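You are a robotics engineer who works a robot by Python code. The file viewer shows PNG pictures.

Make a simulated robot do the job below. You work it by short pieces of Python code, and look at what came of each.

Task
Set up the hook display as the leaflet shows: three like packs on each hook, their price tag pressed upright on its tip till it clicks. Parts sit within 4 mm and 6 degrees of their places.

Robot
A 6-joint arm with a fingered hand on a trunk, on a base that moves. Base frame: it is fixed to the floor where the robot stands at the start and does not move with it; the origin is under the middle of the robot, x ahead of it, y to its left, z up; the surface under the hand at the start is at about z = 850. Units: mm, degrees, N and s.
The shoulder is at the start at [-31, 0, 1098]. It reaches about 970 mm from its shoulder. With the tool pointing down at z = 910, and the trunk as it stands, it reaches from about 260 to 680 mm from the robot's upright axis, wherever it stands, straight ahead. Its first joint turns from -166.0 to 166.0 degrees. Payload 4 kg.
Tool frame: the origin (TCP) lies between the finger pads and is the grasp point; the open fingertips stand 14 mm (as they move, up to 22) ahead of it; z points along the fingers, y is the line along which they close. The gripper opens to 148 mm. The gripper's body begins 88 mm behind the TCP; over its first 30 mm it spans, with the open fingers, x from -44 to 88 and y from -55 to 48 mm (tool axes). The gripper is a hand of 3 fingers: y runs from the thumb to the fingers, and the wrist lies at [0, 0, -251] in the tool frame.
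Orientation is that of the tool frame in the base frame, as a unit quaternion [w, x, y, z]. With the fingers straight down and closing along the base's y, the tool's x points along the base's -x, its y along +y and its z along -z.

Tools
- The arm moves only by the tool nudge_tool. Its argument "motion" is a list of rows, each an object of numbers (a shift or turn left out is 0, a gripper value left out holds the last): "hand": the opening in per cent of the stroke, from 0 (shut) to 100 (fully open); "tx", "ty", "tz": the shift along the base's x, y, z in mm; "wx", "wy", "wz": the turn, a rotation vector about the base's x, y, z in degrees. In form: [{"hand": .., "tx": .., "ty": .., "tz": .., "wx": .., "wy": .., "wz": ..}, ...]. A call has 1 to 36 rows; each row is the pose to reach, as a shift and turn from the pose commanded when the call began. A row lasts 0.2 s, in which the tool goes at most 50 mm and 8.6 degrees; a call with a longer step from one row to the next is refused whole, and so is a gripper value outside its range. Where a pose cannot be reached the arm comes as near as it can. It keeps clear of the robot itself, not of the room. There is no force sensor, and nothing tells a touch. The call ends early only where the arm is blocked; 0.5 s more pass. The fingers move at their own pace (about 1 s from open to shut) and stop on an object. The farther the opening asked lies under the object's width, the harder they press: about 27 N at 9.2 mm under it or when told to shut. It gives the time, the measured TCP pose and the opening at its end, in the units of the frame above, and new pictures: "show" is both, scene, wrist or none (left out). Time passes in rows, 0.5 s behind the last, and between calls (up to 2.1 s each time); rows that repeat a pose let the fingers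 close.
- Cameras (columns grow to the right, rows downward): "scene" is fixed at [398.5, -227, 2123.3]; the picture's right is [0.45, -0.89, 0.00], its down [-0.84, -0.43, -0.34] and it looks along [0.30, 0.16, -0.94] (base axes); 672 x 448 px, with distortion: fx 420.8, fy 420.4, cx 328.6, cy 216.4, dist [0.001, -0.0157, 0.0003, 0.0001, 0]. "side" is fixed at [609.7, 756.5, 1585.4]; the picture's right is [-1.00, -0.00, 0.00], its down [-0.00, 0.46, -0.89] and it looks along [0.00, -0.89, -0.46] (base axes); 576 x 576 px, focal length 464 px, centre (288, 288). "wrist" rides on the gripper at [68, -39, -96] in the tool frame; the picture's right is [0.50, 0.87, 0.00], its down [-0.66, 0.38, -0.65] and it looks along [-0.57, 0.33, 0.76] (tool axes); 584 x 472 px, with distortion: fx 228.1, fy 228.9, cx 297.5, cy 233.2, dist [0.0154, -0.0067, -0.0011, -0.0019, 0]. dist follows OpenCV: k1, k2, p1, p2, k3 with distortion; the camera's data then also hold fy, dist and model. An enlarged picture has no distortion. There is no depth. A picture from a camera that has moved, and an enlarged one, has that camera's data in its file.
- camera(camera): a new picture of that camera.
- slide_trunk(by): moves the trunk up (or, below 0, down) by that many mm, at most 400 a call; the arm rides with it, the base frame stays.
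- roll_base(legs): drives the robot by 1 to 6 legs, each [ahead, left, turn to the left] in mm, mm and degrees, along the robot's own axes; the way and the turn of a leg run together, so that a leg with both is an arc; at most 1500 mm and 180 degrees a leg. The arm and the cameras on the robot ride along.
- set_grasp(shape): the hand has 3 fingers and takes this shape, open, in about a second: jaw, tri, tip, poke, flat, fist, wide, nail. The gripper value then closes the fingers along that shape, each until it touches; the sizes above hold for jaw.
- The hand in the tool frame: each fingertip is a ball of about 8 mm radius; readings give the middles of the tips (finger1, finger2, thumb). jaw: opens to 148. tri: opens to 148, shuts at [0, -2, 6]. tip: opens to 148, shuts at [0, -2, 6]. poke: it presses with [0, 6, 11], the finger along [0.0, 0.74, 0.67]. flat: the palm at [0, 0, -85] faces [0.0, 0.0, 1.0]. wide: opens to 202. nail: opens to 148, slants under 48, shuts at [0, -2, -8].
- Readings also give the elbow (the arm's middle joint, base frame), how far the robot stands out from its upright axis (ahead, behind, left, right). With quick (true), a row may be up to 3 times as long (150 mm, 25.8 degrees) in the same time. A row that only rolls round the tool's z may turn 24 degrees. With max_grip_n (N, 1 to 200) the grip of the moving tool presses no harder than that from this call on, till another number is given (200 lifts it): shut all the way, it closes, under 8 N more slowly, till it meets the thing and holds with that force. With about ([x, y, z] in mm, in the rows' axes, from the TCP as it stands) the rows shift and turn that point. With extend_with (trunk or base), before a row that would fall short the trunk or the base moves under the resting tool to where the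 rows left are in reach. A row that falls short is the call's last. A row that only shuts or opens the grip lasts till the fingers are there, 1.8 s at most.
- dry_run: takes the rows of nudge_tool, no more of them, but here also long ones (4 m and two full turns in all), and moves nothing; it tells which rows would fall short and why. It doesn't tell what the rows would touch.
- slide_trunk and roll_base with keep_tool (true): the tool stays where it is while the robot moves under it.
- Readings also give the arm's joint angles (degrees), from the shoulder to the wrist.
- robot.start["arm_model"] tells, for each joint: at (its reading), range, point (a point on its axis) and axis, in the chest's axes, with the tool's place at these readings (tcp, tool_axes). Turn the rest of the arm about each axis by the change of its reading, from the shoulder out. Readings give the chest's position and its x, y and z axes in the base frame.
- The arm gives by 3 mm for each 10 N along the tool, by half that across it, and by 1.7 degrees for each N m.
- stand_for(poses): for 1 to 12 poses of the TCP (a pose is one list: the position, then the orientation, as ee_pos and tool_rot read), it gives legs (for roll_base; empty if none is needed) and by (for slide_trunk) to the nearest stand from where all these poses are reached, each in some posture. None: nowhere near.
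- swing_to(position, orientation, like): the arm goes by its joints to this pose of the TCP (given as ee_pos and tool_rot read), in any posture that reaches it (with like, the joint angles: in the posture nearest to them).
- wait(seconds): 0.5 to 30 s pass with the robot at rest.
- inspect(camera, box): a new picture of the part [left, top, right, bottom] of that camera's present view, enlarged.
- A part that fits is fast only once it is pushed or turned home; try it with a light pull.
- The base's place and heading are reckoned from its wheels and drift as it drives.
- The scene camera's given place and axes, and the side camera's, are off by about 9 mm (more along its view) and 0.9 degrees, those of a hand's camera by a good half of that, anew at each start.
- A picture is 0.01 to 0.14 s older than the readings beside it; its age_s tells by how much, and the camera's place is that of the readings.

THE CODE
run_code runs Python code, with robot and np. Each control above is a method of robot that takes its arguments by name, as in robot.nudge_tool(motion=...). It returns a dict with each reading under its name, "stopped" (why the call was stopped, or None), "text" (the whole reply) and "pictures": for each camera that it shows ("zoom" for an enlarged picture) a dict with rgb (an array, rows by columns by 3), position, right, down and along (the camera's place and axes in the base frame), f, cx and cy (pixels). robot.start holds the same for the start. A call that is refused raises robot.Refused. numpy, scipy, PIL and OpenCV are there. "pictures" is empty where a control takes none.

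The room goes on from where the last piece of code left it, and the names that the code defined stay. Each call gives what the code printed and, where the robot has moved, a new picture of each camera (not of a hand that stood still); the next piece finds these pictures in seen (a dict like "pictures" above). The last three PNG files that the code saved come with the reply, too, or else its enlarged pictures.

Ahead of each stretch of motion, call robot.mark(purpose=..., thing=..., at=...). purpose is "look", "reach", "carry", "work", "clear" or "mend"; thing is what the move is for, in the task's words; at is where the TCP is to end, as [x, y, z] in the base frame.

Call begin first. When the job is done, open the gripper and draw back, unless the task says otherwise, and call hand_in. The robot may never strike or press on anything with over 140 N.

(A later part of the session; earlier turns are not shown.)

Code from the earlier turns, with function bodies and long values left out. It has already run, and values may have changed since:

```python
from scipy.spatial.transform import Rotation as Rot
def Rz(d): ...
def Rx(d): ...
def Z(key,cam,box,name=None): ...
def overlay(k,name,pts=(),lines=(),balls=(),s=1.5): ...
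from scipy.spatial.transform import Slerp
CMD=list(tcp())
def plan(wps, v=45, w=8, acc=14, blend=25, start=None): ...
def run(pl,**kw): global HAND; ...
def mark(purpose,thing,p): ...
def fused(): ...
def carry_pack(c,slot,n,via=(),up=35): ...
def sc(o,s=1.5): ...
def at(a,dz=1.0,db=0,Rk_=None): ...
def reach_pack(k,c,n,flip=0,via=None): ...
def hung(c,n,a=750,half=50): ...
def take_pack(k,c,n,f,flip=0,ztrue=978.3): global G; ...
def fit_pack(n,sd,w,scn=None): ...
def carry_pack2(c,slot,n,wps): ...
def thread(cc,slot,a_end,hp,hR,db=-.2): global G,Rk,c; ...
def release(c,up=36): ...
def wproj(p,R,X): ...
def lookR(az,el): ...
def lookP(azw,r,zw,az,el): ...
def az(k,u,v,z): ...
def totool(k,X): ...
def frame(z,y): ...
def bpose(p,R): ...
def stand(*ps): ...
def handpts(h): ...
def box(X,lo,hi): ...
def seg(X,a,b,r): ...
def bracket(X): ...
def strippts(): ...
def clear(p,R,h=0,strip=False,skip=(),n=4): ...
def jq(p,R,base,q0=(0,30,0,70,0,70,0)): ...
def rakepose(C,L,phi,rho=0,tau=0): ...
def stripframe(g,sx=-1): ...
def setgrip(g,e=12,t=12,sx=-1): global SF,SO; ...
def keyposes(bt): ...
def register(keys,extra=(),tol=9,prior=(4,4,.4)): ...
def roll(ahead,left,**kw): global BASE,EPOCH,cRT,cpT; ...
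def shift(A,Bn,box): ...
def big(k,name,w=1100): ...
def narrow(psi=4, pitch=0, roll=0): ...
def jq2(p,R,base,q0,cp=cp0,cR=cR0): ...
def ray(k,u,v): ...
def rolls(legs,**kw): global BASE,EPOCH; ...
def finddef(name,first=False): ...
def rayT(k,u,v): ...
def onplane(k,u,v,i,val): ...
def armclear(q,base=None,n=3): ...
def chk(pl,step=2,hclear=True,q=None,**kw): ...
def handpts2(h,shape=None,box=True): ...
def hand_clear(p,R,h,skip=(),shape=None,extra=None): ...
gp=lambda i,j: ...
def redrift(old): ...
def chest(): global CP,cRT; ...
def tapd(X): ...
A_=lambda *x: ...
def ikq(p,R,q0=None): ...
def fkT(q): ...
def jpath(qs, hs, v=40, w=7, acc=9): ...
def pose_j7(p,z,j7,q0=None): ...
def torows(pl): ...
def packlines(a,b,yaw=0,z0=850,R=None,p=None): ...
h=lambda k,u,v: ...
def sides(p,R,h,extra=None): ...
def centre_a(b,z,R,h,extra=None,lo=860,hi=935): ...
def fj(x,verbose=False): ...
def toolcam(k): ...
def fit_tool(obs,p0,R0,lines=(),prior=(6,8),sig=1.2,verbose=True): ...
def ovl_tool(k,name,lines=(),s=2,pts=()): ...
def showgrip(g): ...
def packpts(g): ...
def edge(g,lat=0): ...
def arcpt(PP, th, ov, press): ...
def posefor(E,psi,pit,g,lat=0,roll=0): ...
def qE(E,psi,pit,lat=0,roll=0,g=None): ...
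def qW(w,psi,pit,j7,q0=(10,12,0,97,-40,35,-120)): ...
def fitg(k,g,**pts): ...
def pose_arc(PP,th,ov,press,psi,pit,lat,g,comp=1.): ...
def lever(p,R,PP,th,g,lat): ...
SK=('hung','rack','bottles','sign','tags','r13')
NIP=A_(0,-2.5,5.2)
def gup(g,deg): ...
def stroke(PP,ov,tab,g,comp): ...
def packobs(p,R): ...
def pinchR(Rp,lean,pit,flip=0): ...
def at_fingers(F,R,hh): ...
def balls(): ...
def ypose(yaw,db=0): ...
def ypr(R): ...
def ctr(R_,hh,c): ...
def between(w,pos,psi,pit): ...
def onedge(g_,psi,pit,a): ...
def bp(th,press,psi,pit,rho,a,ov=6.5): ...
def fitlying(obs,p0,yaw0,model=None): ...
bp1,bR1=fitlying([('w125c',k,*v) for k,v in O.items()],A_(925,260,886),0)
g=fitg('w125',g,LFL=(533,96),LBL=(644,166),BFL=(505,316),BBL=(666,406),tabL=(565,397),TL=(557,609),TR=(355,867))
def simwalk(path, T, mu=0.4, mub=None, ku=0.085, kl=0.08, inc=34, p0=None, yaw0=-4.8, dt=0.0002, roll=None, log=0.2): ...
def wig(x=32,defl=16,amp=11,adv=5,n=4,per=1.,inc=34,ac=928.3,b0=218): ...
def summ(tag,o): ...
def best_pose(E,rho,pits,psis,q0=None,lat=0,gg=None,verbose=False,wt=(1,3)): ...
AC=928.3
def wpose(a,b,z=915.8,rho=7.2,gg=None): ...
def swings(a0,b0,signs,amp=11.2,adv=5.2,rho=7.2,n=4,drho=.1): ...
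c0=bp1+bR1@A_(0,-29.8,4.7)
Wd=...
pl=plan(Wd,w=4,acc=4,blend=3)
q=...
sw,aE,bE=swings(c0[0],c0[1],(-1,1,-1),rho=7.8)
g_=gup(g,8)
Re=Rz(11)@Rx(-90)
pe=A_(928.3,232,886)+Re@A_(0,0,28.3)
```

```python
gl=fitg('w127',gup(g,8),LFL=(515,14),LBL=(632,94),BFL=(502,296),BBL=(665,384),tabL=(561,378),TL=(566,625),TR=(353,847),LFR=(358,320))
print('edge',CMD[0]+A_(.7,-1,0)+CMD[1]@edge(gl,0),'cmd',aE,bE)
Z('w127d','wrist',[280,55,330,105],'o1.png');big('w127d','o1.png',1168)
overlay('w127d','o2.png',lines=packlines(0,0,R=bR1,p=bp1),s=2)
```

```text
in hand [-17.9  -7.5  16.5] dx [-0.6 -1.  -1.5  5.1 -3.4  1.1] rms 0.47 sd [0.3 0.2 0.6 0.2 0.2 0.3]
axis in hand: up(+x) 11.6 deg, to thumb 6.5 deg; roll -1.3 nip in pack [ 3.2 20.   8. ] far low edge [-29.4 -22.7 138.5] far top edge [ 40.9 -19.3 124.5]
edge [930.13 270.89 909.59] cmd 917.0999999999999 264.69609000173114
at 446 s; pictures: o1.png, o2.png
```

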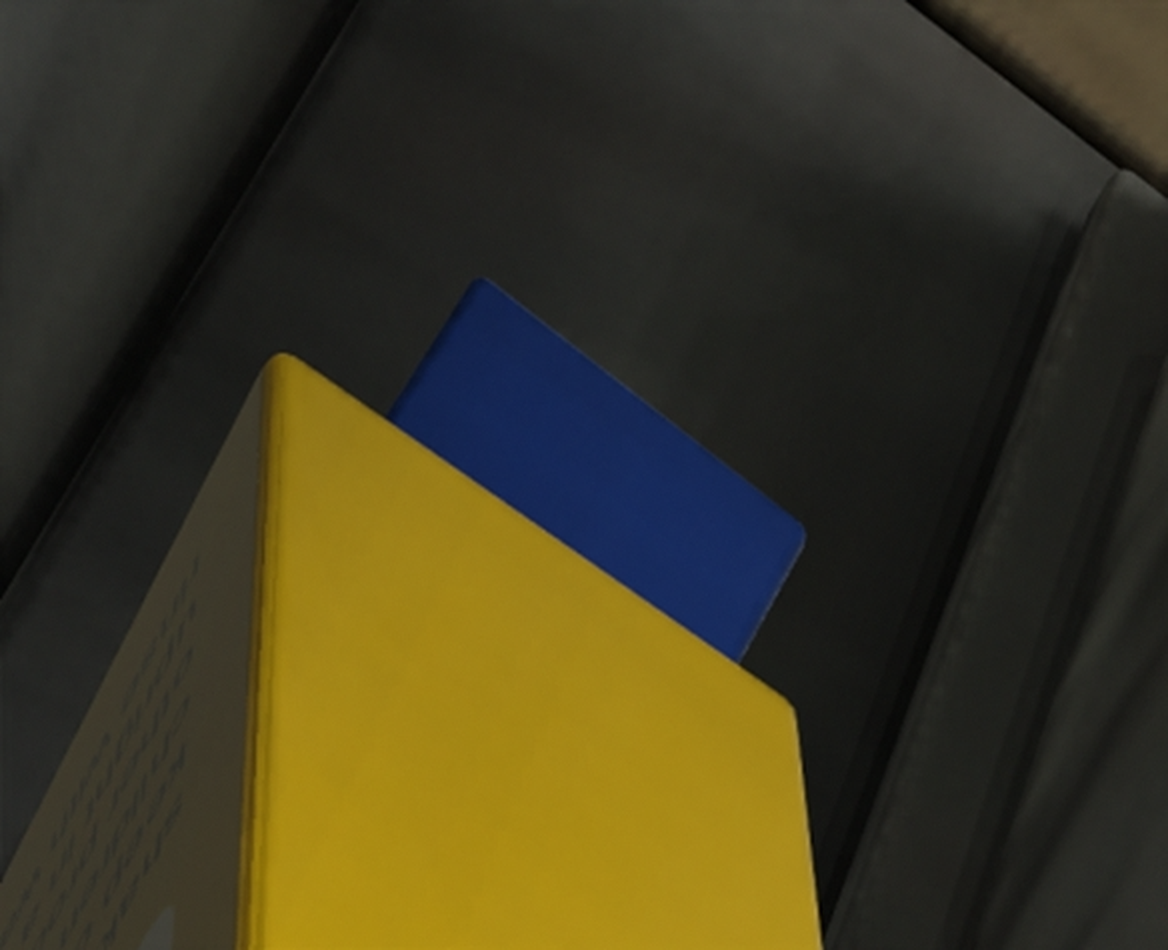

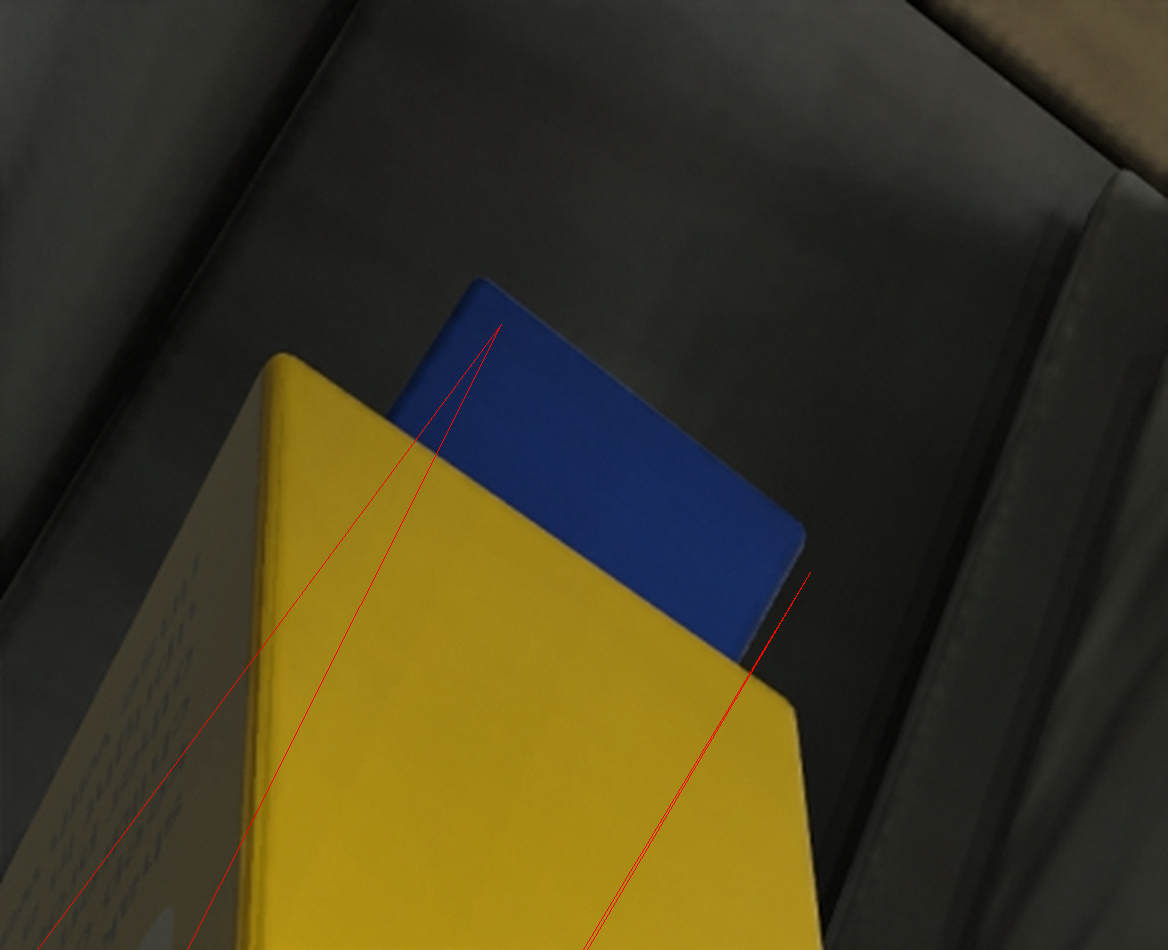

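```python
def simwalk2(poses,gg,mu=.4,ku=.07,kl=.012,p0=None,yaw0=-4.8,dt=2.5e-4,log=.2,tail=.6):
    # poses: rows 0.2 s apart (p,R) of the hand; gg: unloaded grip
    from scipy.interpolate import CubicSpline
    Ps=np.array([x[0] for x in poses]);ts=np.arange(len(poses))*.2;T_=ts[-1]+tail;tt=np.arange(0,T_+.02,10*dt)
    sl_=Slerp(ts,Rot.from_matrix([x[1] for x in poses]));tc=np.clip(tt,0,ts[-1]);Rs=sl_(tc).as_matrix();Pp=np.array([np.interp(tc,ts,Ps[:,k]) for k in range(3)]).T
    e0=edge(gg,0);EN=Pp+Rs@e0;r0=gup(gg,6);r0=edge(r0,0)-NIP;r0[1]=0;r0/=np.linalg.norm(r0)
    g_=9810.;m=1/g_
    C=np.array([[x,y,z] for x in(-12.9,12.9) for y in(-35.9,35.9) for z in(-118.2,-28.3)]+[[x,y,15.6] for x in(-1.5,1.5) for y in(-29.8,29.8)])-A_(0,0,-71.2)
    I=m*A_(72**2+95**2,26**2+95**2,26**2+72**2)/12
    R=Rz(yaw0)@Rx(-90);c=(bp1 if p0 is None else p0)+R@A_(0,0,-71.2);v=np.zeros(3);w=np.zeros(3);mt=.4*m
    u2=np.cross(A_(0,1,0),r0);K0=3*np.outer(r0,r0)+ku*np.outer(u2,u2)+kl*np.outer(A_(0,1,0),A_(0,1,0));D0=sum(1.0*np.sqrt(k*mt)*np.outer(u,u) for k,u in((3,r0),(ku,u2),(kl,A_(0,1,0))))
    e=EN[0].copy();ve=np.zeros(3);kn=12.;cn=.012;sl=np.zeros((12,3));sw=np.zeros((12,3));st=np.zeros(3);out=[];n=int(T_/dt)
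    def fr(s,vt,fn,mu_):
        s=s+vt*dt;f=-kn*s-cn*.5*vt;nf=np.linalg.norm(f,axis=-1,keepdims=True);lim=mu_*fn;sc=np.minimum(1,lim/np.maximum(nf,1e-12));f=f*sc
        return np.where(sc<1,-f/kn,s),f
    for i in range(n):
        t=i*dt
        if i%10==0:
            j=i//10;pa_=EN[j];vn_=(EN[j+1]-pa_)/(10*dt);K=Rs[j]@K0@Rs[j].T;D=Rs[j]@D0@Rs[j].T;d2=-Rs[j][:,1]
        pn_=pa_+vn_*dt*(i%10)
        r=C@R.T;X=c+r;V=v+r@np.array([[0,w[2],-w[1]],[-w[2],0,w[0]],[w[1],-w[0],0]])
        pen=850-X[:,2:3];fn=np.maximum(kn*pen-cn*V[:,2:3],0)*(pen>0);sl,F=fr(sl,V*[1,1,0],fn,mu);F[:,2:3]+=fn
        pw=X[:,0:1]-958.7;pp_=871.2-X[:,0:1]
        if pw.max()>0 or pp_.max()>0:
            f1=np.maximum(kn*pw+cn*V[:,0:1],0)*(pw>0);f2=np.maximum(kn*pp_-cn*V[:,0:1],0)*(pp_>0);sw,F2=fr(sw,V*[0,1,1],f1+f2,mu);F2[:,0:1]+=f2-f1;F=F+F2
        Ft=F.sum(0)+A_(0,0,-1);Mm=r.T@F;Tq=A_(Mm[1,2]-Mm[2,1],Mm[2,0]-Mm[0,2],Mm[0,1]-Mm[1,0])
        a0=c+R@A_(0,-29.8,42.9);d1=R[:,2]
        nn=A_(d2[1]*d1[2]-d2[2]*d1[1],d2[2]*d1[0]-d2[0]*d1[2],d2[0]*d1[1]-d2[1]*d1[0]);nn/=np.sqrt(nn@nn);dd=e-a0;b_=d1@d2;s1=(dd@d1-b_*(dd@d2))/(1-b_*b_);s2=b_*s1-dd@d2;pen=-dd@nn;Fe=np.zeros(3);N=0
        if 0<pen<3 and 0<s1<44 and abs(s2)<14:
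            rc=a0+d1*s1-c;vr=ve-(v+A_(w[1]*rc[2]-w[2]*rc[1],w[2]*rc[0]-w[0]*rc[2],w[0]*rc[1]-w[1]*rc[0]));N=max(kn*pen-cn*(vr@nn),0);st,f=fr(st,vr-nn*(vr@nn),np.array([N]),mu);Fe=f+N*nn
            Ft=Ft-Fe;Tq=Tq-A_(rc[1]*Fe[2]-rc[2]*Fe[1],rc[2]*Fe[0]-rc[0]*Fe[2],rc[0]*Fe[1]-rc[1]*Fe[0])
        else: st=np.zeros(3)
        ve=ve+dt*(Fe-K@(e-pn_)-D@(ve-vn_))/mt;e=e+ve*dt
        v=v+dt*Ft/m;c=c+v*dt;w=w+dt*(R@((R.T@Tq)/I));W_=np.array([[0,-w[2],w[1]],[w[2],0,-w[0]],[-w[1],w[0],0]])*dt;R=R+W_@R+.5*W_@W_@R
        if i%int(log/dt)==0 or i==n-1: out.append((t,*(c+R@A_(0,35.9,42.9))[:2],*ypr(R),N,s1,s2,*e,(e-pn_)@d2))
    return np.array(out)
hist=[(x[0]-A_(.5,1,.7),x[1]) for x in pl[6:]+[pl[-1]]*2+sw]
np.set_printoptions(precision=1)
for kl in (.004,.008,.014):
    o=simwalk2(hist,g,kl=kl,log=.4);print(kl,'t pa pb yaw pitch roll N x lat ea eb ez dl');print(o[-7:])
```

```text
0.004 t pa pb yaw pitch roll N x lat ea eb ez dl
[[  2.4 928.3 217.9  -4.8  -5.6   0.    1.3  33.5   0.1 931.5 257.5 911.9  12.5]
 [  2.8 928.3 217.9  -4.8  -7.6   0.    1.2  33.5   0.1 931.7 259.7 910.5  11.6]
 [  3.2 928.3 217.9  -4.8  -7.8   0.    0.9  35.7   0.5 931.4 262.  910.1  -4.2]
 [  3.6 928.3 217.9  -4.8  -7.8   0.    0.9  37.4   0.9 931.2 263.6 909.8  -4.4]
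 [  4.  928.3 217.9  -4.8  -7.9   0.1   0.8  43.3   2.5 930.  269.4 909.   10. ]
 [  4.4 928.4 219.5  -4.9  -0.    0.    0.   57.3  16.9 916.4 275.5 899.2  -0. ]
 [  4.8 928.4 219.5  -4.9  -0.   -0.    0.   57.3  16.7 916.6 275.5 899.2   0.2]]
0.008 t pa pb yaw pitch roll N x lat ea eb ez dl
[[  2.4 928.3 217.9  -4.8  -5.6   0.1   1.3  33.5   0.1 931.3 257.5 911.9  12.4]
 [  2.8 928.3 217.9  -4.8  -7.6   0.1   1.2  33.5   0.1 931.6 259.6 910.5  11.5]
 [  3.2 928.3 217.9  -4.8  -7.8  -0.    0.9  35.7   0.6 931.3 262.  910.1  -4.3]
 [  3.6 928.3 217.9  -4.8  -7.8   0.    0.9  37.4   0.9 931.2 263.6 909.8  -4.4]
 [  4.  928.3 217.9  -4.8  -7.9   0.1   0.8  43.3   2.8 929.7 269.4 909.    9.7]
 [  4.4 928.5 219.6  -4.9  -0.    0.    0.   57.2  19.  914.4 275.4 899.2  -2. ]
 [  4.8 928.5 219.6  -4.9  -0.   -0.    0.   57.2  16.9 916.5 275.5 899.2   0.1]]
0.014 t pa pb yaw pitch roll N x lat ea eb ez dl
[[  2.4 928.3 217.9  -4.7  -5.6   0.2   1.3  33.5   0.1 931.2 257.5 911.9  12.3]
 [  2.8 928.3 217.9  -4.7  -7.6   0.1   1.2  33.5   0.1 931.5 259.6 910.5  11.4]
 [  3.2 928.3 217.9  -4.7  -7.8  -0.    0.9  35.7   0.7 931.3 262.  910.1  -4.3]
 [  3.6 928.3 217.9  -4.7  -7.9   0.    0.9  37.4   0.8 931.3 263.6 909.8  -4.3]
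 [  4.  928.3 218.   -4.6  -7.8   0.2   0.8  43.3   3.  929.2 269.4 909.    9.3]
 [  4.4 928.3 218.5  -2.1  -7.8   0.1   0.9  43.3   3.1 927.  270.1 909.   10.2]
 [  4.8 928.3 218.5  -2.1  -7.8   0.1   0.9  43.3   3.1 927.  270.1 909.   10.2]]
at 446 s; pictures: none, as the robot has not moved
```

```python
def rpose(a,b,roll,z=915.8,rho=7.2,gg=None,pit=None,psi=None):
    pit=np.interp(b,[250,275,300],[19,22,26]) if pit is None else pit;psi=np.interp(b,[250,275,300],[9,10.5,14]) if psi is None else psi
    return posefor(A_(a,b,z),psi,pit,gup(gg or g,rho),0,roll)
def rsw(a0,b0,r0,signs,amp=7,ra=14,adv=5,rho=7.2,n=4,ac=928.3,drho=0,gg=None,z=915.8):
    o=[]
    for s in signs:
        a1=ac+s*amp;r1=s*ra;b1=b0+adv*min(1,abs(r1-r0)/(2*ra)+.1)
        for i in range(1,n+1):
            w=.5-.5*np.cos(np.pi*i/n);w2=np.clip((w-.35)/.65,0,1);o.append(rpose(a0+(a1-a0)*w,b0+(b1-b0)*w2,r0+(r1-r0)*w,z=z,rho=rho,gg=gg))
        a0,b0,r0=a1,b1,r1;rho+=drho
    return o,a0,b0,r0
def trial(x=30,rho=7.2,signs=(-1,1,-1,1),kl=.008,ku=.07,mu=.4,show=False,**kw):
    b0=218+x;rows=[rpose(931,b0,0,917,0),rpose(931,b0,0,915.8,0),rpose(931,b0,0,915.8,rho/2),rpose(931,b0,0,915.8,rho)]
    rows+=rsw(931,b0,0,signs,rho=rho,**kw)[0]
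    o=simwalk2(rows,g,kl=kl,ku=ku,mu=mu,log=.1,tail=.2)
    print(dict(x=x,rho=rho,kl=kl,ku=ku,mu=mu,**kw),'gain %.1f'%(o[-1,2]-o[0,2]),'a %.1f'%o[-1,1],'yaw',np.round([o[:,3].min(),o[:,3].max()],1),'pitch %.1f'%o[:,4].min(),'roll',np.round([o[:,5].min(),o[:,5].max()],1),'N %.1f'%o[:,6].max(),'x_end %.1f'%o[-1,7],'lat',np.round([o[:,8].min(),o[:,8].max()],1),flush=True)
    if show: print(o[::2])
    return o
o=trial(ra=14,amp=7,show=True)
for kw in [dict(ra=10,amp=7),dict(ra=10,amp=11),dict(ra=18,amp=7),dict(ra=14,amp=11),dict(ra=14,amp=7,rho=9.5),dict(ra=14,amp=7,x=36)]: trial(**kw)
```

```text
{'x': 30, 'rho': 7.2, 'kl': 0.008, 'ku': 0.07, 'mu': 0.4, 'ra': 14, 'amp': 7} gain 15.8 a 930.5 yaw [-28.8  11.6] pitch -6.1 roll [-0.3  0.4] N 1.7 x_end 32.3 lat [-0.2  1.3]
[[  0.  928.3 217.9  -4.8   0.    0.    0.   30.2  -0.2 931.  248.  917.    0. ]
 [  0.2 928.3 217.9  -4.8  -0.   -0.    0.   30.2  -0.2 931.  248.  915.8   0. ]
 [  0.4 928.3 217.9  -4.8  -0.    0.    0.6  31.   -0.  930.8 248.9 915.6  -0. ]
 [  0.6 928.3 217.9  -4.8  -0.6  -0.    1.4  31.   -0.  930.9 249.5 915.2   0.2]
 [  0.8 928.3 217.9  -4.8  -0.7   0.1   1.3  31.   -0.  930.8 249.7 915.1   1.6]
 [  1.  928.3 217.9  -4.6  -2.    0.2   1.2  31.   -0.  930.7 251.2 914.4   5.1]
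 [  1.2 928.2 220.2   5.5  -0.9   0.3   1.3  31.   -0.  924.9 252.1 915.    2.6]
 [  1.4 928.  221.5  11.6  -0.5   0.3   1.2  31.    0.1 921.2 252.3 915.3   0.3]
 [  1.6 928.  221.5  11.6  -0.3   0.2   1.3  31.    0.1 921.3 252.1 915.3  -1.6]
 [  1.8 928.  221.5  11.6  -0.6  -0.1   1.3  31.    0.1 921.6 252.6 915.1  -6.6]
 [  2.  927.9 222.    9.4  -2.   -0.3   1.4  31.    0.1 922.8 254.8 914.4 -10.5]
 [  2.2 928.3 228.  -17.8  -0.4  -0.    1.   31.    0.2 937.8 257.9 915.3   2.5]
 [  2.4 929.3 230.3 -28.8  -3.3   0.1   0.8  31.1   0.3 945.7 260.9 913.6  12.4]
 [  2.6 929.5 230.6 -27.1  -2.5   0.2   1.1  32.4   1.3 944.  261.9 914.   16.3]
 [  2.8 930.1 232.4 -17.9  -0.1   0.2   1.7  32.4   1.3 938.6 263.2 915.6  15.4]
 [  3.  930.2 232.9 -15.3  -0.1   0.4   1.7  32.4   1.3 937.1 264.2 915.7  15.7]
 [  3.2 930.3 233.  -15.   -0.1   0.2   1.6  32.4   1.3 937.2 264.2 915.6  14. ]
 [  3.4 930.3 233.2 -14.2  -0.8   0.    1.2  32.4   1.3 937.2 265.3 915.    9.3]
 [  3.6 930.4 233.2 -14.3  -4.2  -0.1   0.9  32.3   1.3 938.4 268.9 912.8   5. ]
 [  3.8 930.4 233.4 -15.1  -5.7  -0.1   0.8  32.3   1.3 939.4 270.6 911.7   3.4]
 [  4.  930.5 233.8 -16.8  -6.1  -0.1   0.8  32.3   1.3 940.6 271.  911.5   4.6]]
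{'x': 30, 'rho': 7.2, 'kl': 0.008, 'ku': 0.07, 'mu': 0.4, 'ra': 10, 'amp': 7} gain 19.0 a 929.4 yaw [-17.5  11.6] pitch -4.9 roll [-0.3  0.2] N 1.6 x_end 31.0 lat [-0.2  0.2]
{'x': 30, 'rho': 7.2, 'kl': 0.008, 'ku': 0.07, 'mu': 0.4, 'ra': 10, 'amp': 11} gain 19.6 a 928.7 yaw [-27.7  11.9] pitch -7.8 roll [-0.4  0.2] N 1.9 x_end 31.0 lat [-0.2  0.6]
{'x': 30, 'rho': 7.2, 'kl': 0.008, 'ku': 0.07, 'mu': 0.4, 'ra': 18, 'amp': 7} gain 15.1 a 930.7 yaw [-32.1  11.6] pitch -5.5 roll [-0.5  0.5] N 2.0 x_end 37.3 lat [-0.2  4.3]
{'x': 30, 'rho': 7.2, 'kl': 0.008, 'ku': 0.07, 'mu': 0.4, 'ra': 14, 'amp': 11} gain 13.0 a 929.1 yaw [-30.2  11.6] pitch -7.5 roll [-1.8  0.3] N 1.9 x_end 36.8 lat [-0.2  4.7]
{'x': 30, 'rho': 9.5, 'kl': 0.008, 'ku': 0.07, 'mu': 0.4, 'ra': 14, 'amp': 7} gain 13.9 a 930.0 yaw [-31.9  11.6] pitch -7.8 roll [-0.5  0.6] N 2.1 x_end 36.5 lat [-0.2  4.1]
{'x': 36, 'rho': 7.2, 'kl': 0.008, 'ku': 0.07, 'mu': 0.4, 'ra': 14, 'amp': 7} gain 12.8 a 929.1 yaw [-26.5  11.6] pitch -7.8 roll [-0.3  0.5] N 1.5 x_end 43.3 lat [0.3 5.1]
at 446 s; pictures: none, as the robot has not moved
```

```python
def rsw(a0,b0,r0,signs,amp=(7,7),ra=(14,9),adv=(7,6),rho=7.2,n=4,ac=928.3,drho=0,gg=None,z=915.8,first=.6):
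    o=[]
    for k,s in enumerate(signs):
        j=0 if s<0 else 1;a1=ac+s*amp[j];r1=s*ra[j];b1=b0+adv[j]*(first if k==0 else 1)
        for i in range(1,n+1):
            w=.5-.5*np.cos(np.pi*i/n);w2=i/n;o.append(rpose(a0+(a1-a0)*w,b0+(b1-b0)*w2,r0+(r1-r0)*w,z=z,rho=rho,gg=gg))
        a0,b0,r0=a1,b1,r1;rho+=drho
    return o,a0,b0,r0
def trial(x=24,rho=7.2,signs=(-1,1,-1,1,-1),kl=.008,ku=.07,mu=.4,show=False,pre=3,**kw):
    b0=218+x;rows=[rpose(930.3,b0,0,917,0),rpose(930.3,b0,0,915.8,rho/3),rpose(930.3,b0+pre,0,915.8,rho)]
    rows+=rsw(930.3,b0+pre,0,signs,rho=rho,**kw)[0]
    o=simwalk2(rows,g,kl=kl,ku=ku,mu=mu,log=.1,tail=.2,dt=3e-4)
    ys=[round(o[np.argmin(abs(o[:,0]-(.5+.8*(k+1)))),3]) for k in range(len(signs))]
    print(dict(x=x,rho=rho,kl=kl,ku=ku,mu=mu,**kw),'gain %.1f'%(o[-1,2]-o[0,2]),'a %.1f'%o[-1,1],'yaws',ys,'pitch %.1f'%o[:,4].min(),'roll',np.round([o[:,5].min(),o[:,5].max()],1),'N %.1f'%o[:,6].max(),'x_end %.1f'%o[-1,7],'lat',np.round([o[:,8].min(),o[:,8].max()],1),flush=True)
    if show: print(o[::2])
    return o
for kw in [dict(),dict(mu=.3),dict(mu=.55),dict(kl=.003),dict(kl=.013),dict(ku=.055),dict(ku=.09)]: trial(**kw)
```

```text
{'x': 24, 'rho': 7.2, 'kl': 0.008, 'ku': 0.07, 'mu': 0.4} gain 25.1 a 927.9 yaws [12, -10, 12, -12, 12] pitch -7.8 roll [-0.2  0.3] N 1.3 x_end 32.6 lat [-0.   4.8]
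{'x': 24, 'rho': 7.2, 'kl': 0.008, 'ku': 0.07, 'mu': 0.3} gain 27.7 a 928.8 yaws [12, -17, 11, -18, 10] pitch -6.7 roll [-0.2  0.3] N 1.6 x_end 31.8 lat [-0.   4.7]
{'x': 24, 'rho': 7.2, 'kl': 0.008, 'ku': 0.07, 'mu': 0.55} gain 17.5 a 927.0 yaws [12, -2, 12, -5, 9] pitch -7.8 roll [-0.2  0.3] N 1.3 x_end 38.0 lat [-0.   3.2]
{'x': 24, 'rho': 7.2, 'kl': 0.003, 'ku': 0.07, 'mu': 0.4} gain 9.0 a 927.2 yaws [12, 8, 12, 6, 5] pitch -7.8 roll [-0.2  0.4] N 1.3 x_end 58.7 lat [-0.   4.3]
{'x': 24, 'rho': 7.2, 'kl': 0.013, 'ku': 0.07, 'mu': 0.4} gain 27.9 a 928.8 yaws [12, -15, 11, -16, 11] pitch -7.7 roll [-0.3  0.3] N 1.3 x_end 30.6 lat [-0.   4.2]
{'x': 24, 'rho': 7.2, 'kl': 0.008, 'ku': 0.055, 'mu': 0.4} gain 24.5 a 927.9 yaws [12, -12, 12, -12, 12] pitch -4.5 roll [-0.2  0.2] N 1.1 x_end 34.3 lat [-0.   3.2]
{'x': 24, 'rho': 7.2, 'kl': 0.008, 'ku': 0.09, 'mu': 0.4} gain 16.8 a 927.1 yaws [12, 1, 12, -6, 5] pitch -7.9 roll [-0.3  0.6] N 1.7 x_end 38.0 lat [-0.   3.5]
at 446 s; pictures: none, as the robot has not moved
```

```python
np.set_printoptions(precision=2)
pl=plan([(*rpose(921,270,0,922,0,pit=21,psi=6),0,6),(*rpose(921,268,0,934,0,pit=21,psi=6),0,8)],w=4,acc=4,blend=3);chk(pl,2,extra=packpts(g),skip=SK)
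run(pl);fused()
Z('w128','wrist',[230,70,380,290]);ovl_tool('w128','o1.png',lines=packlines(0,0,R=g[1],p=g[0]))
Z('w128c','wrist',[235,55,335,195]);overlay('w128c','o2.png',lines=packlines(0,0,R=bR1,p=bp1),s=2)
```

```text
0 [900. 388. 990.] [   6   58   52  -74   71 -156] 0.0 [(20.4, 'tap', 'fore'), (29.7, 'wall', 'wrist')] [(7.1, 'post', 'f1'), (7.6, 'wall', 'thumb')]
2 [ 899.  384. 1001.] [   6   56   54  -75   70 -156] 0.0 [(23.3, 'tap', 'fore'), (35.3, 'wall', 'wrist')] [(4.6, 'post', 'f1'), (5.6, 'panel', 'f1')]
4 [ 899.  381. 1012.] [   6   54   56  -76   69 -156] 0.0 [(26.6, 'tap', 'fore'), (39.6, 'wall', 'wrist')] [(2.2, 'post', 'f1'), (3.4, 'panel', 'f1')]
6 [ 899.  380. 1021.] [   6   53   56  -76   69 -157] 0.0 [(28.4, 'tap', 'fore'), (40.0, 'wall', 'wrist')] [(1.5, 'post', 'f1'), (2.5, 'panel', 'f1')]
t 448.0 rows 7 tcp [ 897.    378.79 1020.  ] err [-1.72 -0.96 -0.79] [ 0.18 -0.11  0.2 ] gap 5.4 tips [[4.1, 2.1, 5.7], [-5.5, 2.0, 5.3], [-0.6, -10.9, 4.1]] q [   6.   53.    0.   57.  -76.   69. -156.]
read-CMD [-1.72 -0.96 -0.79] cam-CMD [-0.88 -1.92  0.41]
at 448 s; pictures: scene, wrist, side, o1.png, o2.png
```

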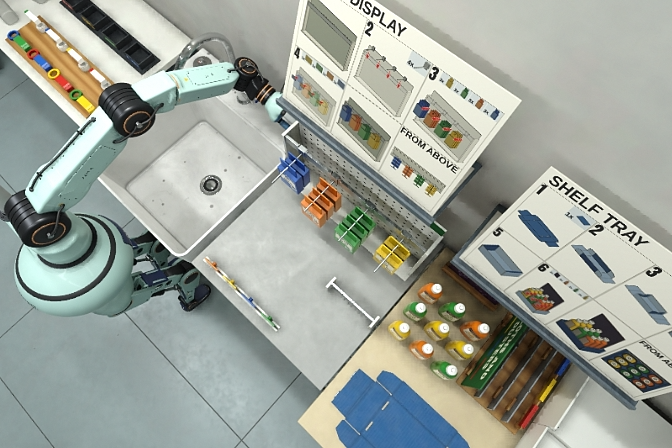

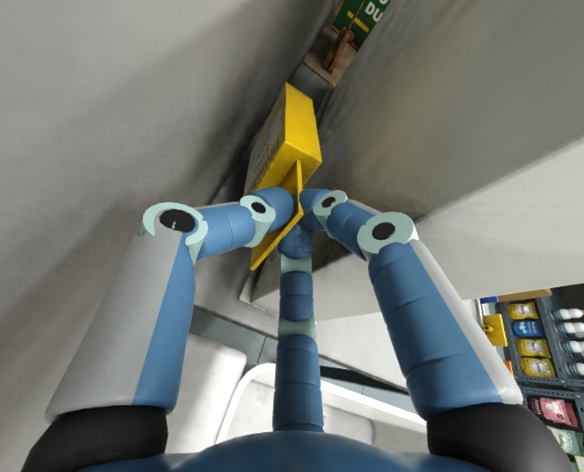

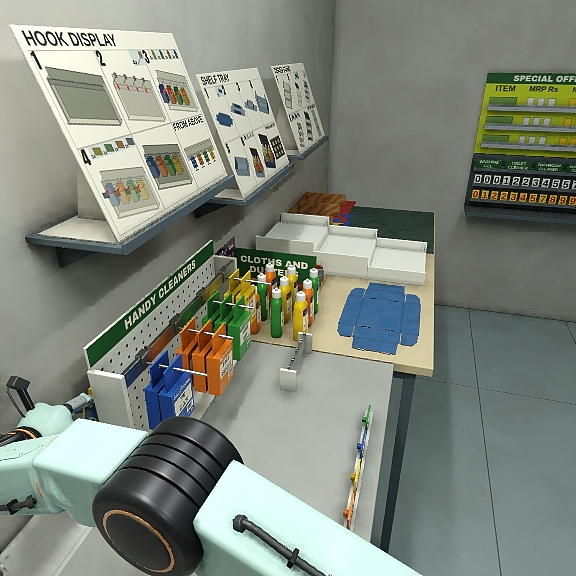

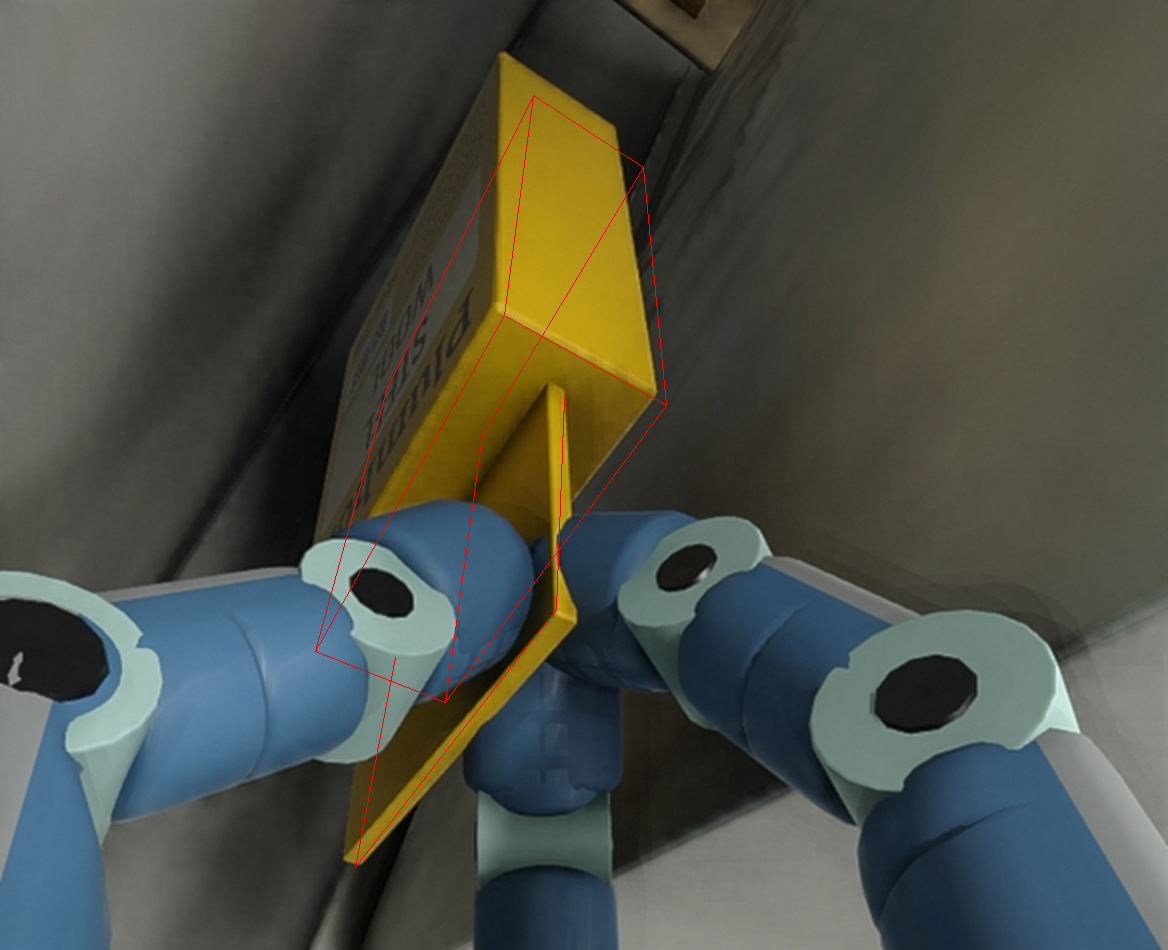

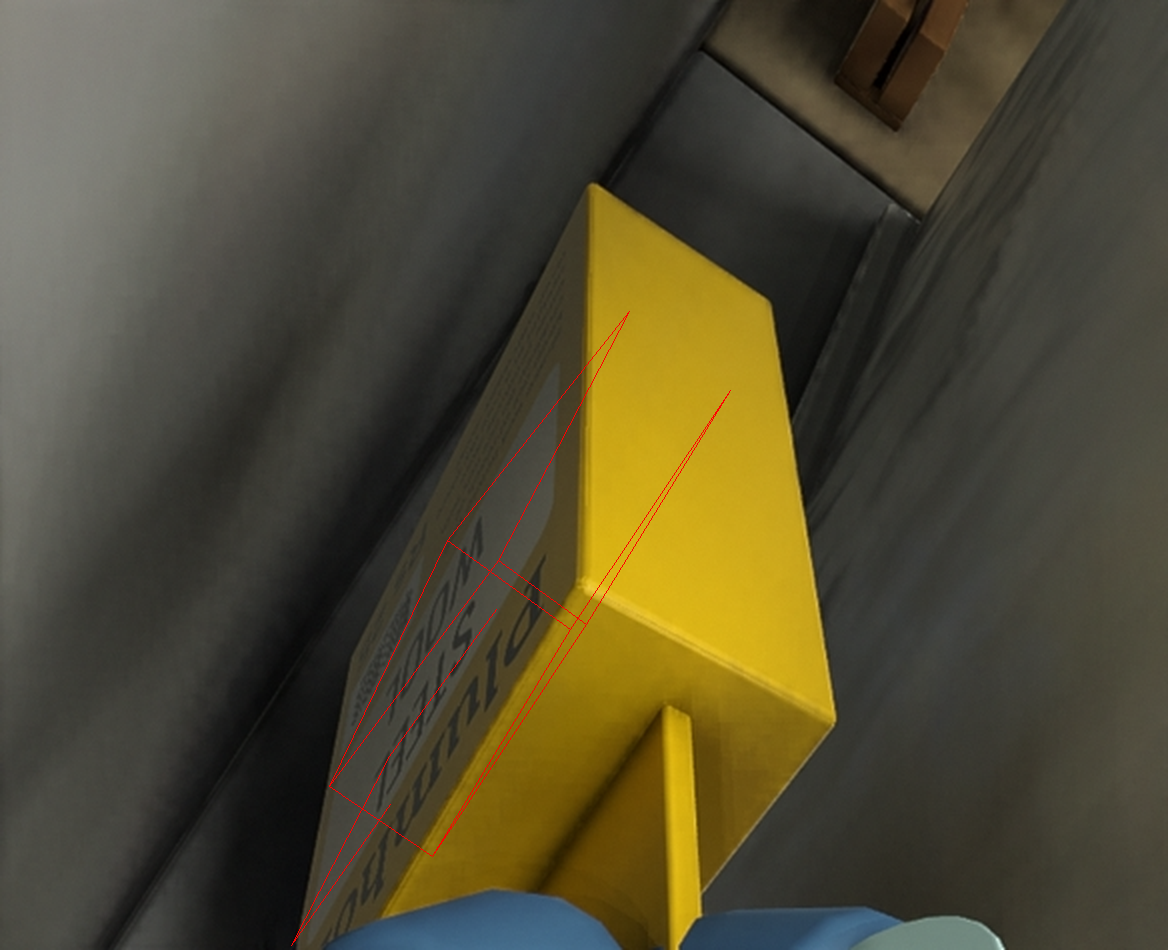

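```python
g=fitg('w128',gup(gl,-3),LFL=(501,50),LBL=(615,127),BFL=(497,305),BBL=(656,391),tabL=(556,384),TL=(568,619),TR=(352,861),LFR=(351,350))
src=''.join(finddef('simwalk2')[-1][1])
src=src.replace("def simwalk2(poses,gg,mu=.4,ku=.07,kl=.012,","def simwalk2(poses,gg,mu=.4,ku=.07,kl=.05,Fh=.06,").replace("out=[];n=int(T_/dt)","out=[];n=int(T_/dt);hs=0.")
src=src.replace("        pn_=pa_+vn_*dt*(i%10)\n","        pn_=pa_+vn_*dt*(i%10)+hs*d2;dl=(e-pn_)@d2\n        if abs(dl)*kl>Fh: dh=dl-np.sign(dl)*Fh/kl;hs+=dh;pn_=pn_+dh*d2\n").replace("(e-pn_)@d2))","hs))").replace("(kl,A_(0,1,0))))","(kl*.1,A_(0,1,0))))")
exec(src)
def trial(x=24,rho=7.2,signs=(-1,1,-1,1,-1),Fh=.06,ku=.07,mu=.4,show=False,pre=3,**kw):
    b0=218+x;rows=[rpose(930.3,b0,0,917,0),rpose(930.3,b0,0,915.8,rho/3),rpose(930.3,b0+pre,0,915.8,rho)]
    rows+=rsw(930.3,b0+pre,0,signs,rho=rho,**kw)[0]
    o=simwalk2(rows,g,Fh=Fh,ku=ku,mu=mu,log=.1,tail=.2,dt=3e-4)
    ys=[round(o[np.argmin(abs(o[:,0]-(.5+.8*(k+1)))),3]) for k in range(len(signs))]
    print(dict(x=x,rho=rho,Fh=Fh,ku=ku,mu=mu,**kw),'gain %.1f'%(o[-1,2]-o[0,2]),'a %.1f'%o[-1,1],'yaws',ys,'pitch %.1f'%o[:,4].min(),'roll',np.round([o[:,5].min(),o[:,5].max()],1),'N %.1f'%o[:,6].max(),'x_end %.1f'%o[-1,7],'lat',np.round([o[:,8].min(),o[:,8].max()],1),'hinge',np.round([o[:,-1].min(),o[:,-1].max()],1),flush=True)
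    if show: print(o[::2])
    return o
for kw in [dict(Fh=.03),dict(Fh=.1),dict(Fh=.03,mu=.55),dict(Fh=.1,mu=.55),dict(Fh=.03,mu=.3),dict(Fh=.1,mu=.3)]: trial(ra=(14,12),amp=(9,9),**kw)
```

```text
in hand [-18.4  -7.4  15.5] dx [ 0.1  0.1 -0.  -0.3 -0.  -0.4] rms 0.54 sd [0.3 0.2 0.6 0.2 0.2 0.3]
axis in hand: up(+x) 8.5 deg, to thumb 6.3 deg; roll -1.3 nip in pack [ 3.3 19.9  7.9] far low edge [-36.4 -21.7 136.9] far top edge [ 34.6 -18.9 126.5]
{'x': 24, 'rho': 7.2, 'Fh': 0.03, 'ku': 0.07, 'mu': 0.4, 'ra': (14, 12), 'amp': (9, 9)} gain 12.4 a 926.9 yaws [12, 0, 12, 6, 12] pitch -7.8 roll [-0.2  0.4] N 1.3 x_end 42.1 lat [-0.   4.1] hinge [-17.9   5.6]
{'x': 24, 'rho': 7.2, 'Fh': 0.1, 'ku': 0.07, 'mu': 0.4, 'ra': (14, 12), 'amp': (9, 9)} gain 16.2 a 926.9 yaws [12, -3, 12, -1, 12] pitch -7.8 roll [-0.3  0.3] N 1.3 x_end 37.8 lat [-0.   4.9] hinge [-12.7   0.6]
{'x': 24, 'rho': 7.2, 'Fh': 0.03, 'ku': 0.07, 'mu': 0.55, 'ra': (14, 12), 'amp': (9, 9)} gain 4.2 a 927.9 yaws [12, 8, 12, 12, 11] pitch -7.9 roll [-0.3  0.2] N 1.3 x_end 63.1 lat [-0. 11.] hinge [-20.4   7.6]
{'x': 24, 'rho': 7.2, 'Fh': 0.1, 'ku': 0.07, 'mu': 0.55, 'ra': (14, 12), 'amp': (9, 9)} gain 12.9 a 926.9 yaws [12, 0, 12, 3, 12] pitch -7.8 roll [-0.3  0.3] N 1.2 x_end 41.5 lat [-0.   5.5] hinge [-15.5   1.6]
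{'x': 24, 'rho': 7.2, 'Fh': 0.03, 'ku': 0.07, 'mu': 0.3, 'ra': (14, 12), 'amp': (9, 9)} gain 25.3 a 927.9 yaws [12, -8, 12, -6, 8] pitch -7.8 roll [-0.2  0.4] N 1.4 x_end 32.4 lat [-0.   4.9] hinge [-15.9  10.1]
{'x': 24, 'rho': 7.2, 'Fh': 0.1, 'ku': 0.07, 'mu': 0.3, 'ra': (14, 12), 'amp': (9, 9)} gain 21.6 a 927.4 yaws [12, -10, 12, -6, 12] pitch -7.8 roll [-0.3  0.4] N 1.3 x_end 33.4 lat [-0.   5.2] hinge [-11.6   2.2]
at 448 s; pictures: none, as the robot has not moved
```

```python
import os;print(os.cpu_count())
for kw in [dict(Fh=.03,mu=.55),dict(Fh=.1,mu=.55),dict(Fh=.03,mu=.3),dict(Fh=.1,mu=.3),dict(Fh=.05,mu=.4)]: trial(ra=(14,18),amp=(9,12),**kw)
for kw in [dict(Fh=.03,mu=.55),dict(Fh=.1,mu=.55),dict(Fh=.03,mu=.3),dict(Fh=.1,mu=.3),dict(Fh=.05,mu=.4)]: trial(ra=(14,16),amp=(9,12),adv=(5.5,4.5),pre=1,**kw)
```

```text
2
{'x': 24, 'rho': 7.2, 'Fh': 0.03, 'ku': 0.07, 'mu': 0.55, 'ra': (14, 18), 'amp': (9, 12)} gain 15.1 a 930.3 yaws [12, -27, -22, -21, -19] pitch -7.8 roll [-0.3  0.3] N 1.4 x_end 61.0 lat [-0.  16.1] hinge [-14.8  22.9]
{'x': 24, 'rho': 7.2, 'Fh': 0.1, 'ku': 0.07, 'mu': 0.55, 'ra': (14, 18), 'amp': (9, 12)} gain 20.8 a 930.7 yaws [12, -22, -2, -18, -10] pitch -7.8 roll [-0.3  0.3] N 1.4 x_end 36.2 lat [-0.  7.] hinge [-10.8  12.4]
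{'x': 24, 'rho': 7.2, 'Fh': 0.03, 'ku': 0.07, 'mu': 0.3, 'ra': (14, 18), 'amp': (9, 12)} gain 16.3 a 931.2 yaws [12, -32, -29, -33, -33] pitch -7.8 roll [-0.3  0.3] N 1.5 x_end 69.1 lat [-0.  42.5] hinge [-13.4  27.1]
{'x': 24, 'rho': 7.2, 'Fh': 0.1, 'ku': 0.07, 'mu': 0.3, 'ra': (14, 18), 'amp': (9, 12)} gain 16.0 a 930.8 yaws [12, -32, -29, -33, -33] pitch -7.8 roll [-0.3  0.4] N 1.7 x_end 69.6 lat [-0. 36.] hinge [-8.8 24.5]
{'x': 24, 'rho': 7.2, 'Fh': 0.05, 'ku': 0.07, 'mu': 0.4, 'ra': (14, 18), 'amp': (9, 12)} gain 16.2 a 931.4 yaws [12, -32, -28, -32, -32] pitch -7.8 roll [-0.4  0.3] N 1.5 x_end 69.0 lat [-0.  43.7] hinge [-12.9  26.1]
{'x': 24, 'rho': 7.2, 'Fh': 0.03, 'ku': 0.07, 'mu': 0.55, 'ra': (14, 16), 'amp': (9, 12), 'adv': (5.5, 4.5)} gain 25.4 a 929.9 yaws [12, -4, 8, -20, -8] pitch -7.6 roll [-0.4  0.3] N 1.7 x_end 25.7 lat [-0.   0.7] hinge [-14.1  18.2]
{'x': 24, 'rho': 7.2, 'Fh': 0.1, 'ku': 0.07, 'mu': 0.55, 'ra': (14, 16), 'amp': (9, 12), 'adv': (5.5, 4.5)} gain 22.9 a 928.4 yaws [12, -8, 10, -15, 8] pitch -7.1 roll [-0.8  0.3] N 1.7 x_end 25.5 lat [-0.   0.4] hinge [-10.6   7.9]
{'x': 24, 'rho': 7.2, 'Fh': 0.03, 'ku': 0.07, 'mu': 0.3, 'ra': (14, 16), 'amp': (9, 12), 'adv': (5.5, 4.5)} gain 21.9 a 932.2 yaws [12, -8, -5, -33, -30] pitch -5.4 roll [-0.5  0.3] N 1.9 x_end 33.7 lat [-0.  6.] hinge [-12.3  27.2]
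{'x': 24, 'rho': 7.2, 'Fh': 0.1, 'ku': 0.07, 'mu': 0.3, 'ra': (14, 16), 'amp': (9, 12), 'adv': (5.5, 4.5)} gain 21.8 a 930.3 yaws [12, -14, 6, -14, -4] pitch -3.5 roll [-2.   0.4] N 1.7 x_end 29.7 lat [-0.   3.7] hinge [-8.7  8.3]
{'x': 24, 'rho': 7.2, 'Fh': 0.05, 'ku': 0.07, 'mu': 0.4, 'ra': (14, 16), 'amp': (9, 12), 'adv': (5.5, 4.5)} gain 22.0 a 927.9 yaws [12, -5, 10, 4, 12] pitch -5.2 roll [-0.5  0.3] N 1.8 x_end 25.7 lat [-0.   0.8] hinge [-14.5  10.5]
at 448 s; pictures: none, as the robot has not moved
```

```python
src2=src.replace("        ve=ve+dt*(Fe-K@","        ow=max(e[0]+12.9*d2[0],e[0]+12.9*d2[0]+upa)-958.7\n        if ow>0: fw=max(3*ow+.004*ve[0],0);vt=ve*[0,1,1];Fe=Fe+A_(-fw,0,0)-mu*fw*vt/max(np.sqrt(vt@vt),15.)\n        ve=ve+dt*(Fe-K@").replace("d2=-Rs[j][:,1]\n","d2=-Rs[j][:,1];upa=(Rs[j]@gup(gg,6)[1][:,1])[0]*71.8\n")
exec(src2)
def trial(x=24,rho=7.2,signs=(-1,1,-1,1,-1),Fh=.06,ku=.07,mu=.4,show=False,pre=3,lat=7,**kw):
    b0=218+x;a0=930.3+lat;rows=[rpose(a0,b0,0,917,0),rpose(a0,b0,0,915.8,rho/3),rpose(a0,b0+pre,0,915.8,rho)]
    rows+=rsw(a0,b0+pre,0,signs,rho=rho,ac=928.3+lat,**kw)[0]
    o=simwalk2(rows,g,Fh=Fh,ku=ku,mu=mu,log=.1,tail=.2,dt=3e-4)
    ys=[round(o[np.argmin(abs(o[:,0]-(.5+.8*(k+1)))),3]) for k in range(len(signs))]
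    print(dict(x=x,rho=rho,Fh=Fh,ku=ku,mu=mu,**kw),'gain %.1f'%(o[-1,2]-o[0,2]),'a %.1f'%o[-1,1],'yaws',ys,'pitch %.1f'%o[:,4].min(),'roll',np.round([o[:,5].min(),o[:,5].max()],1),'N %.1f'%o[:,6].max(),'x_end %.1f'%o[-1,7],'lat',np.round([o[:,8].min(),o[:,8].max()],1),'hinge',np.round([o[:,-1].min(),o[:,-1].max()],1),flush=True)
    if show: print(o[::2])
    return o
for kw in [dict(Fh=.03,mu=.55),dict(Fh=.1,mu=.55),dict(Fh=.03,mu=.3),dict(Fh=.1,mu=.3),dict(Fh=.05,mu=.4)]: trial(ra=(12,19),amp=(9,10),adv=(6.5,5.5),pre=1.5,**kw)
```

```text
{'x': 24, 'rho': 7.2, 'Fh': 0.03, 'ku': 0.07, 'mu': 0.55, 'ra': (12, 19), 'amp': (9, 10), 'adv': (6.5, 5.5)} gain 20.2 a 931.4 yaws [12, -31, -13, -30, -21] pitch -6.5 roll [-0.4  4.3] N 2.4 x_end 37.1 lat [-7.2  6.5] hinge [-10.6  13.5]
{'x': 24, 'rho': 7.2, 'Fh': 0.1, 'ku': 0.07, 'mu': 0.55, 'ra': (12, 19), 'amp': (9, 10), 'adv': (6.5, 5.5)} gain 23.2 a 930.3 yaws [12, -21, 5, -29, -20] pitch -5.9 roll [-5.   5.4] N 2.2 x_end 32.7 lat [-7.2  2.3] hinge [-7.4 11.8]
{'x': 24, 'rho': 7.2, 'Fh': 0.03, 'ku': 0.07, 'mu': 0.3, 'ra': (12, 19), 'amp': (9, 10), 'adv': (6.5, 5.5)} gain 17.4 a 931.3 yaws [12, -31, -14, -33, -33] pitch -5.4 roll [-1.1  0.4] N 1.8 x_end 60.7 lat [-7.2 30.2] hinge [-9.7 13.3]
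{'x': 24, 'rho': 7.2, 'Fh': 0.1, 'ku': 0.07, 'mu': 0.3, 'ra': (12, 19), 'amp': (9, 10), 'adv': (6.5, 5.5)} gain 15.4 a 931.0 yaws [12, -32, -16, -32, -32] pitch -6.7 roll [-2.2  0.4] N 1.8 x_end 63.3 lat [-7.2 39.3] hinge [-6.2 11.9]
{'x': 24, 'rho': 7.2, 'Fh': 0.05, 'ku': 0.07, 'mu': 0.4, 'ra': (12, 19), 'amp': (9, 10), 'adv': (6.5, 5.5)} gain 17.5 a 929.9 yaws [12, -31, -13, -32, -19] pitch -6.4 roll [-1.5  3.8] N 2.0 x_end 41.4 lat [-7.2 11. ] hinge [-9.2 13.2]
at 448 s; pictures: none, as the robot has not moved
```

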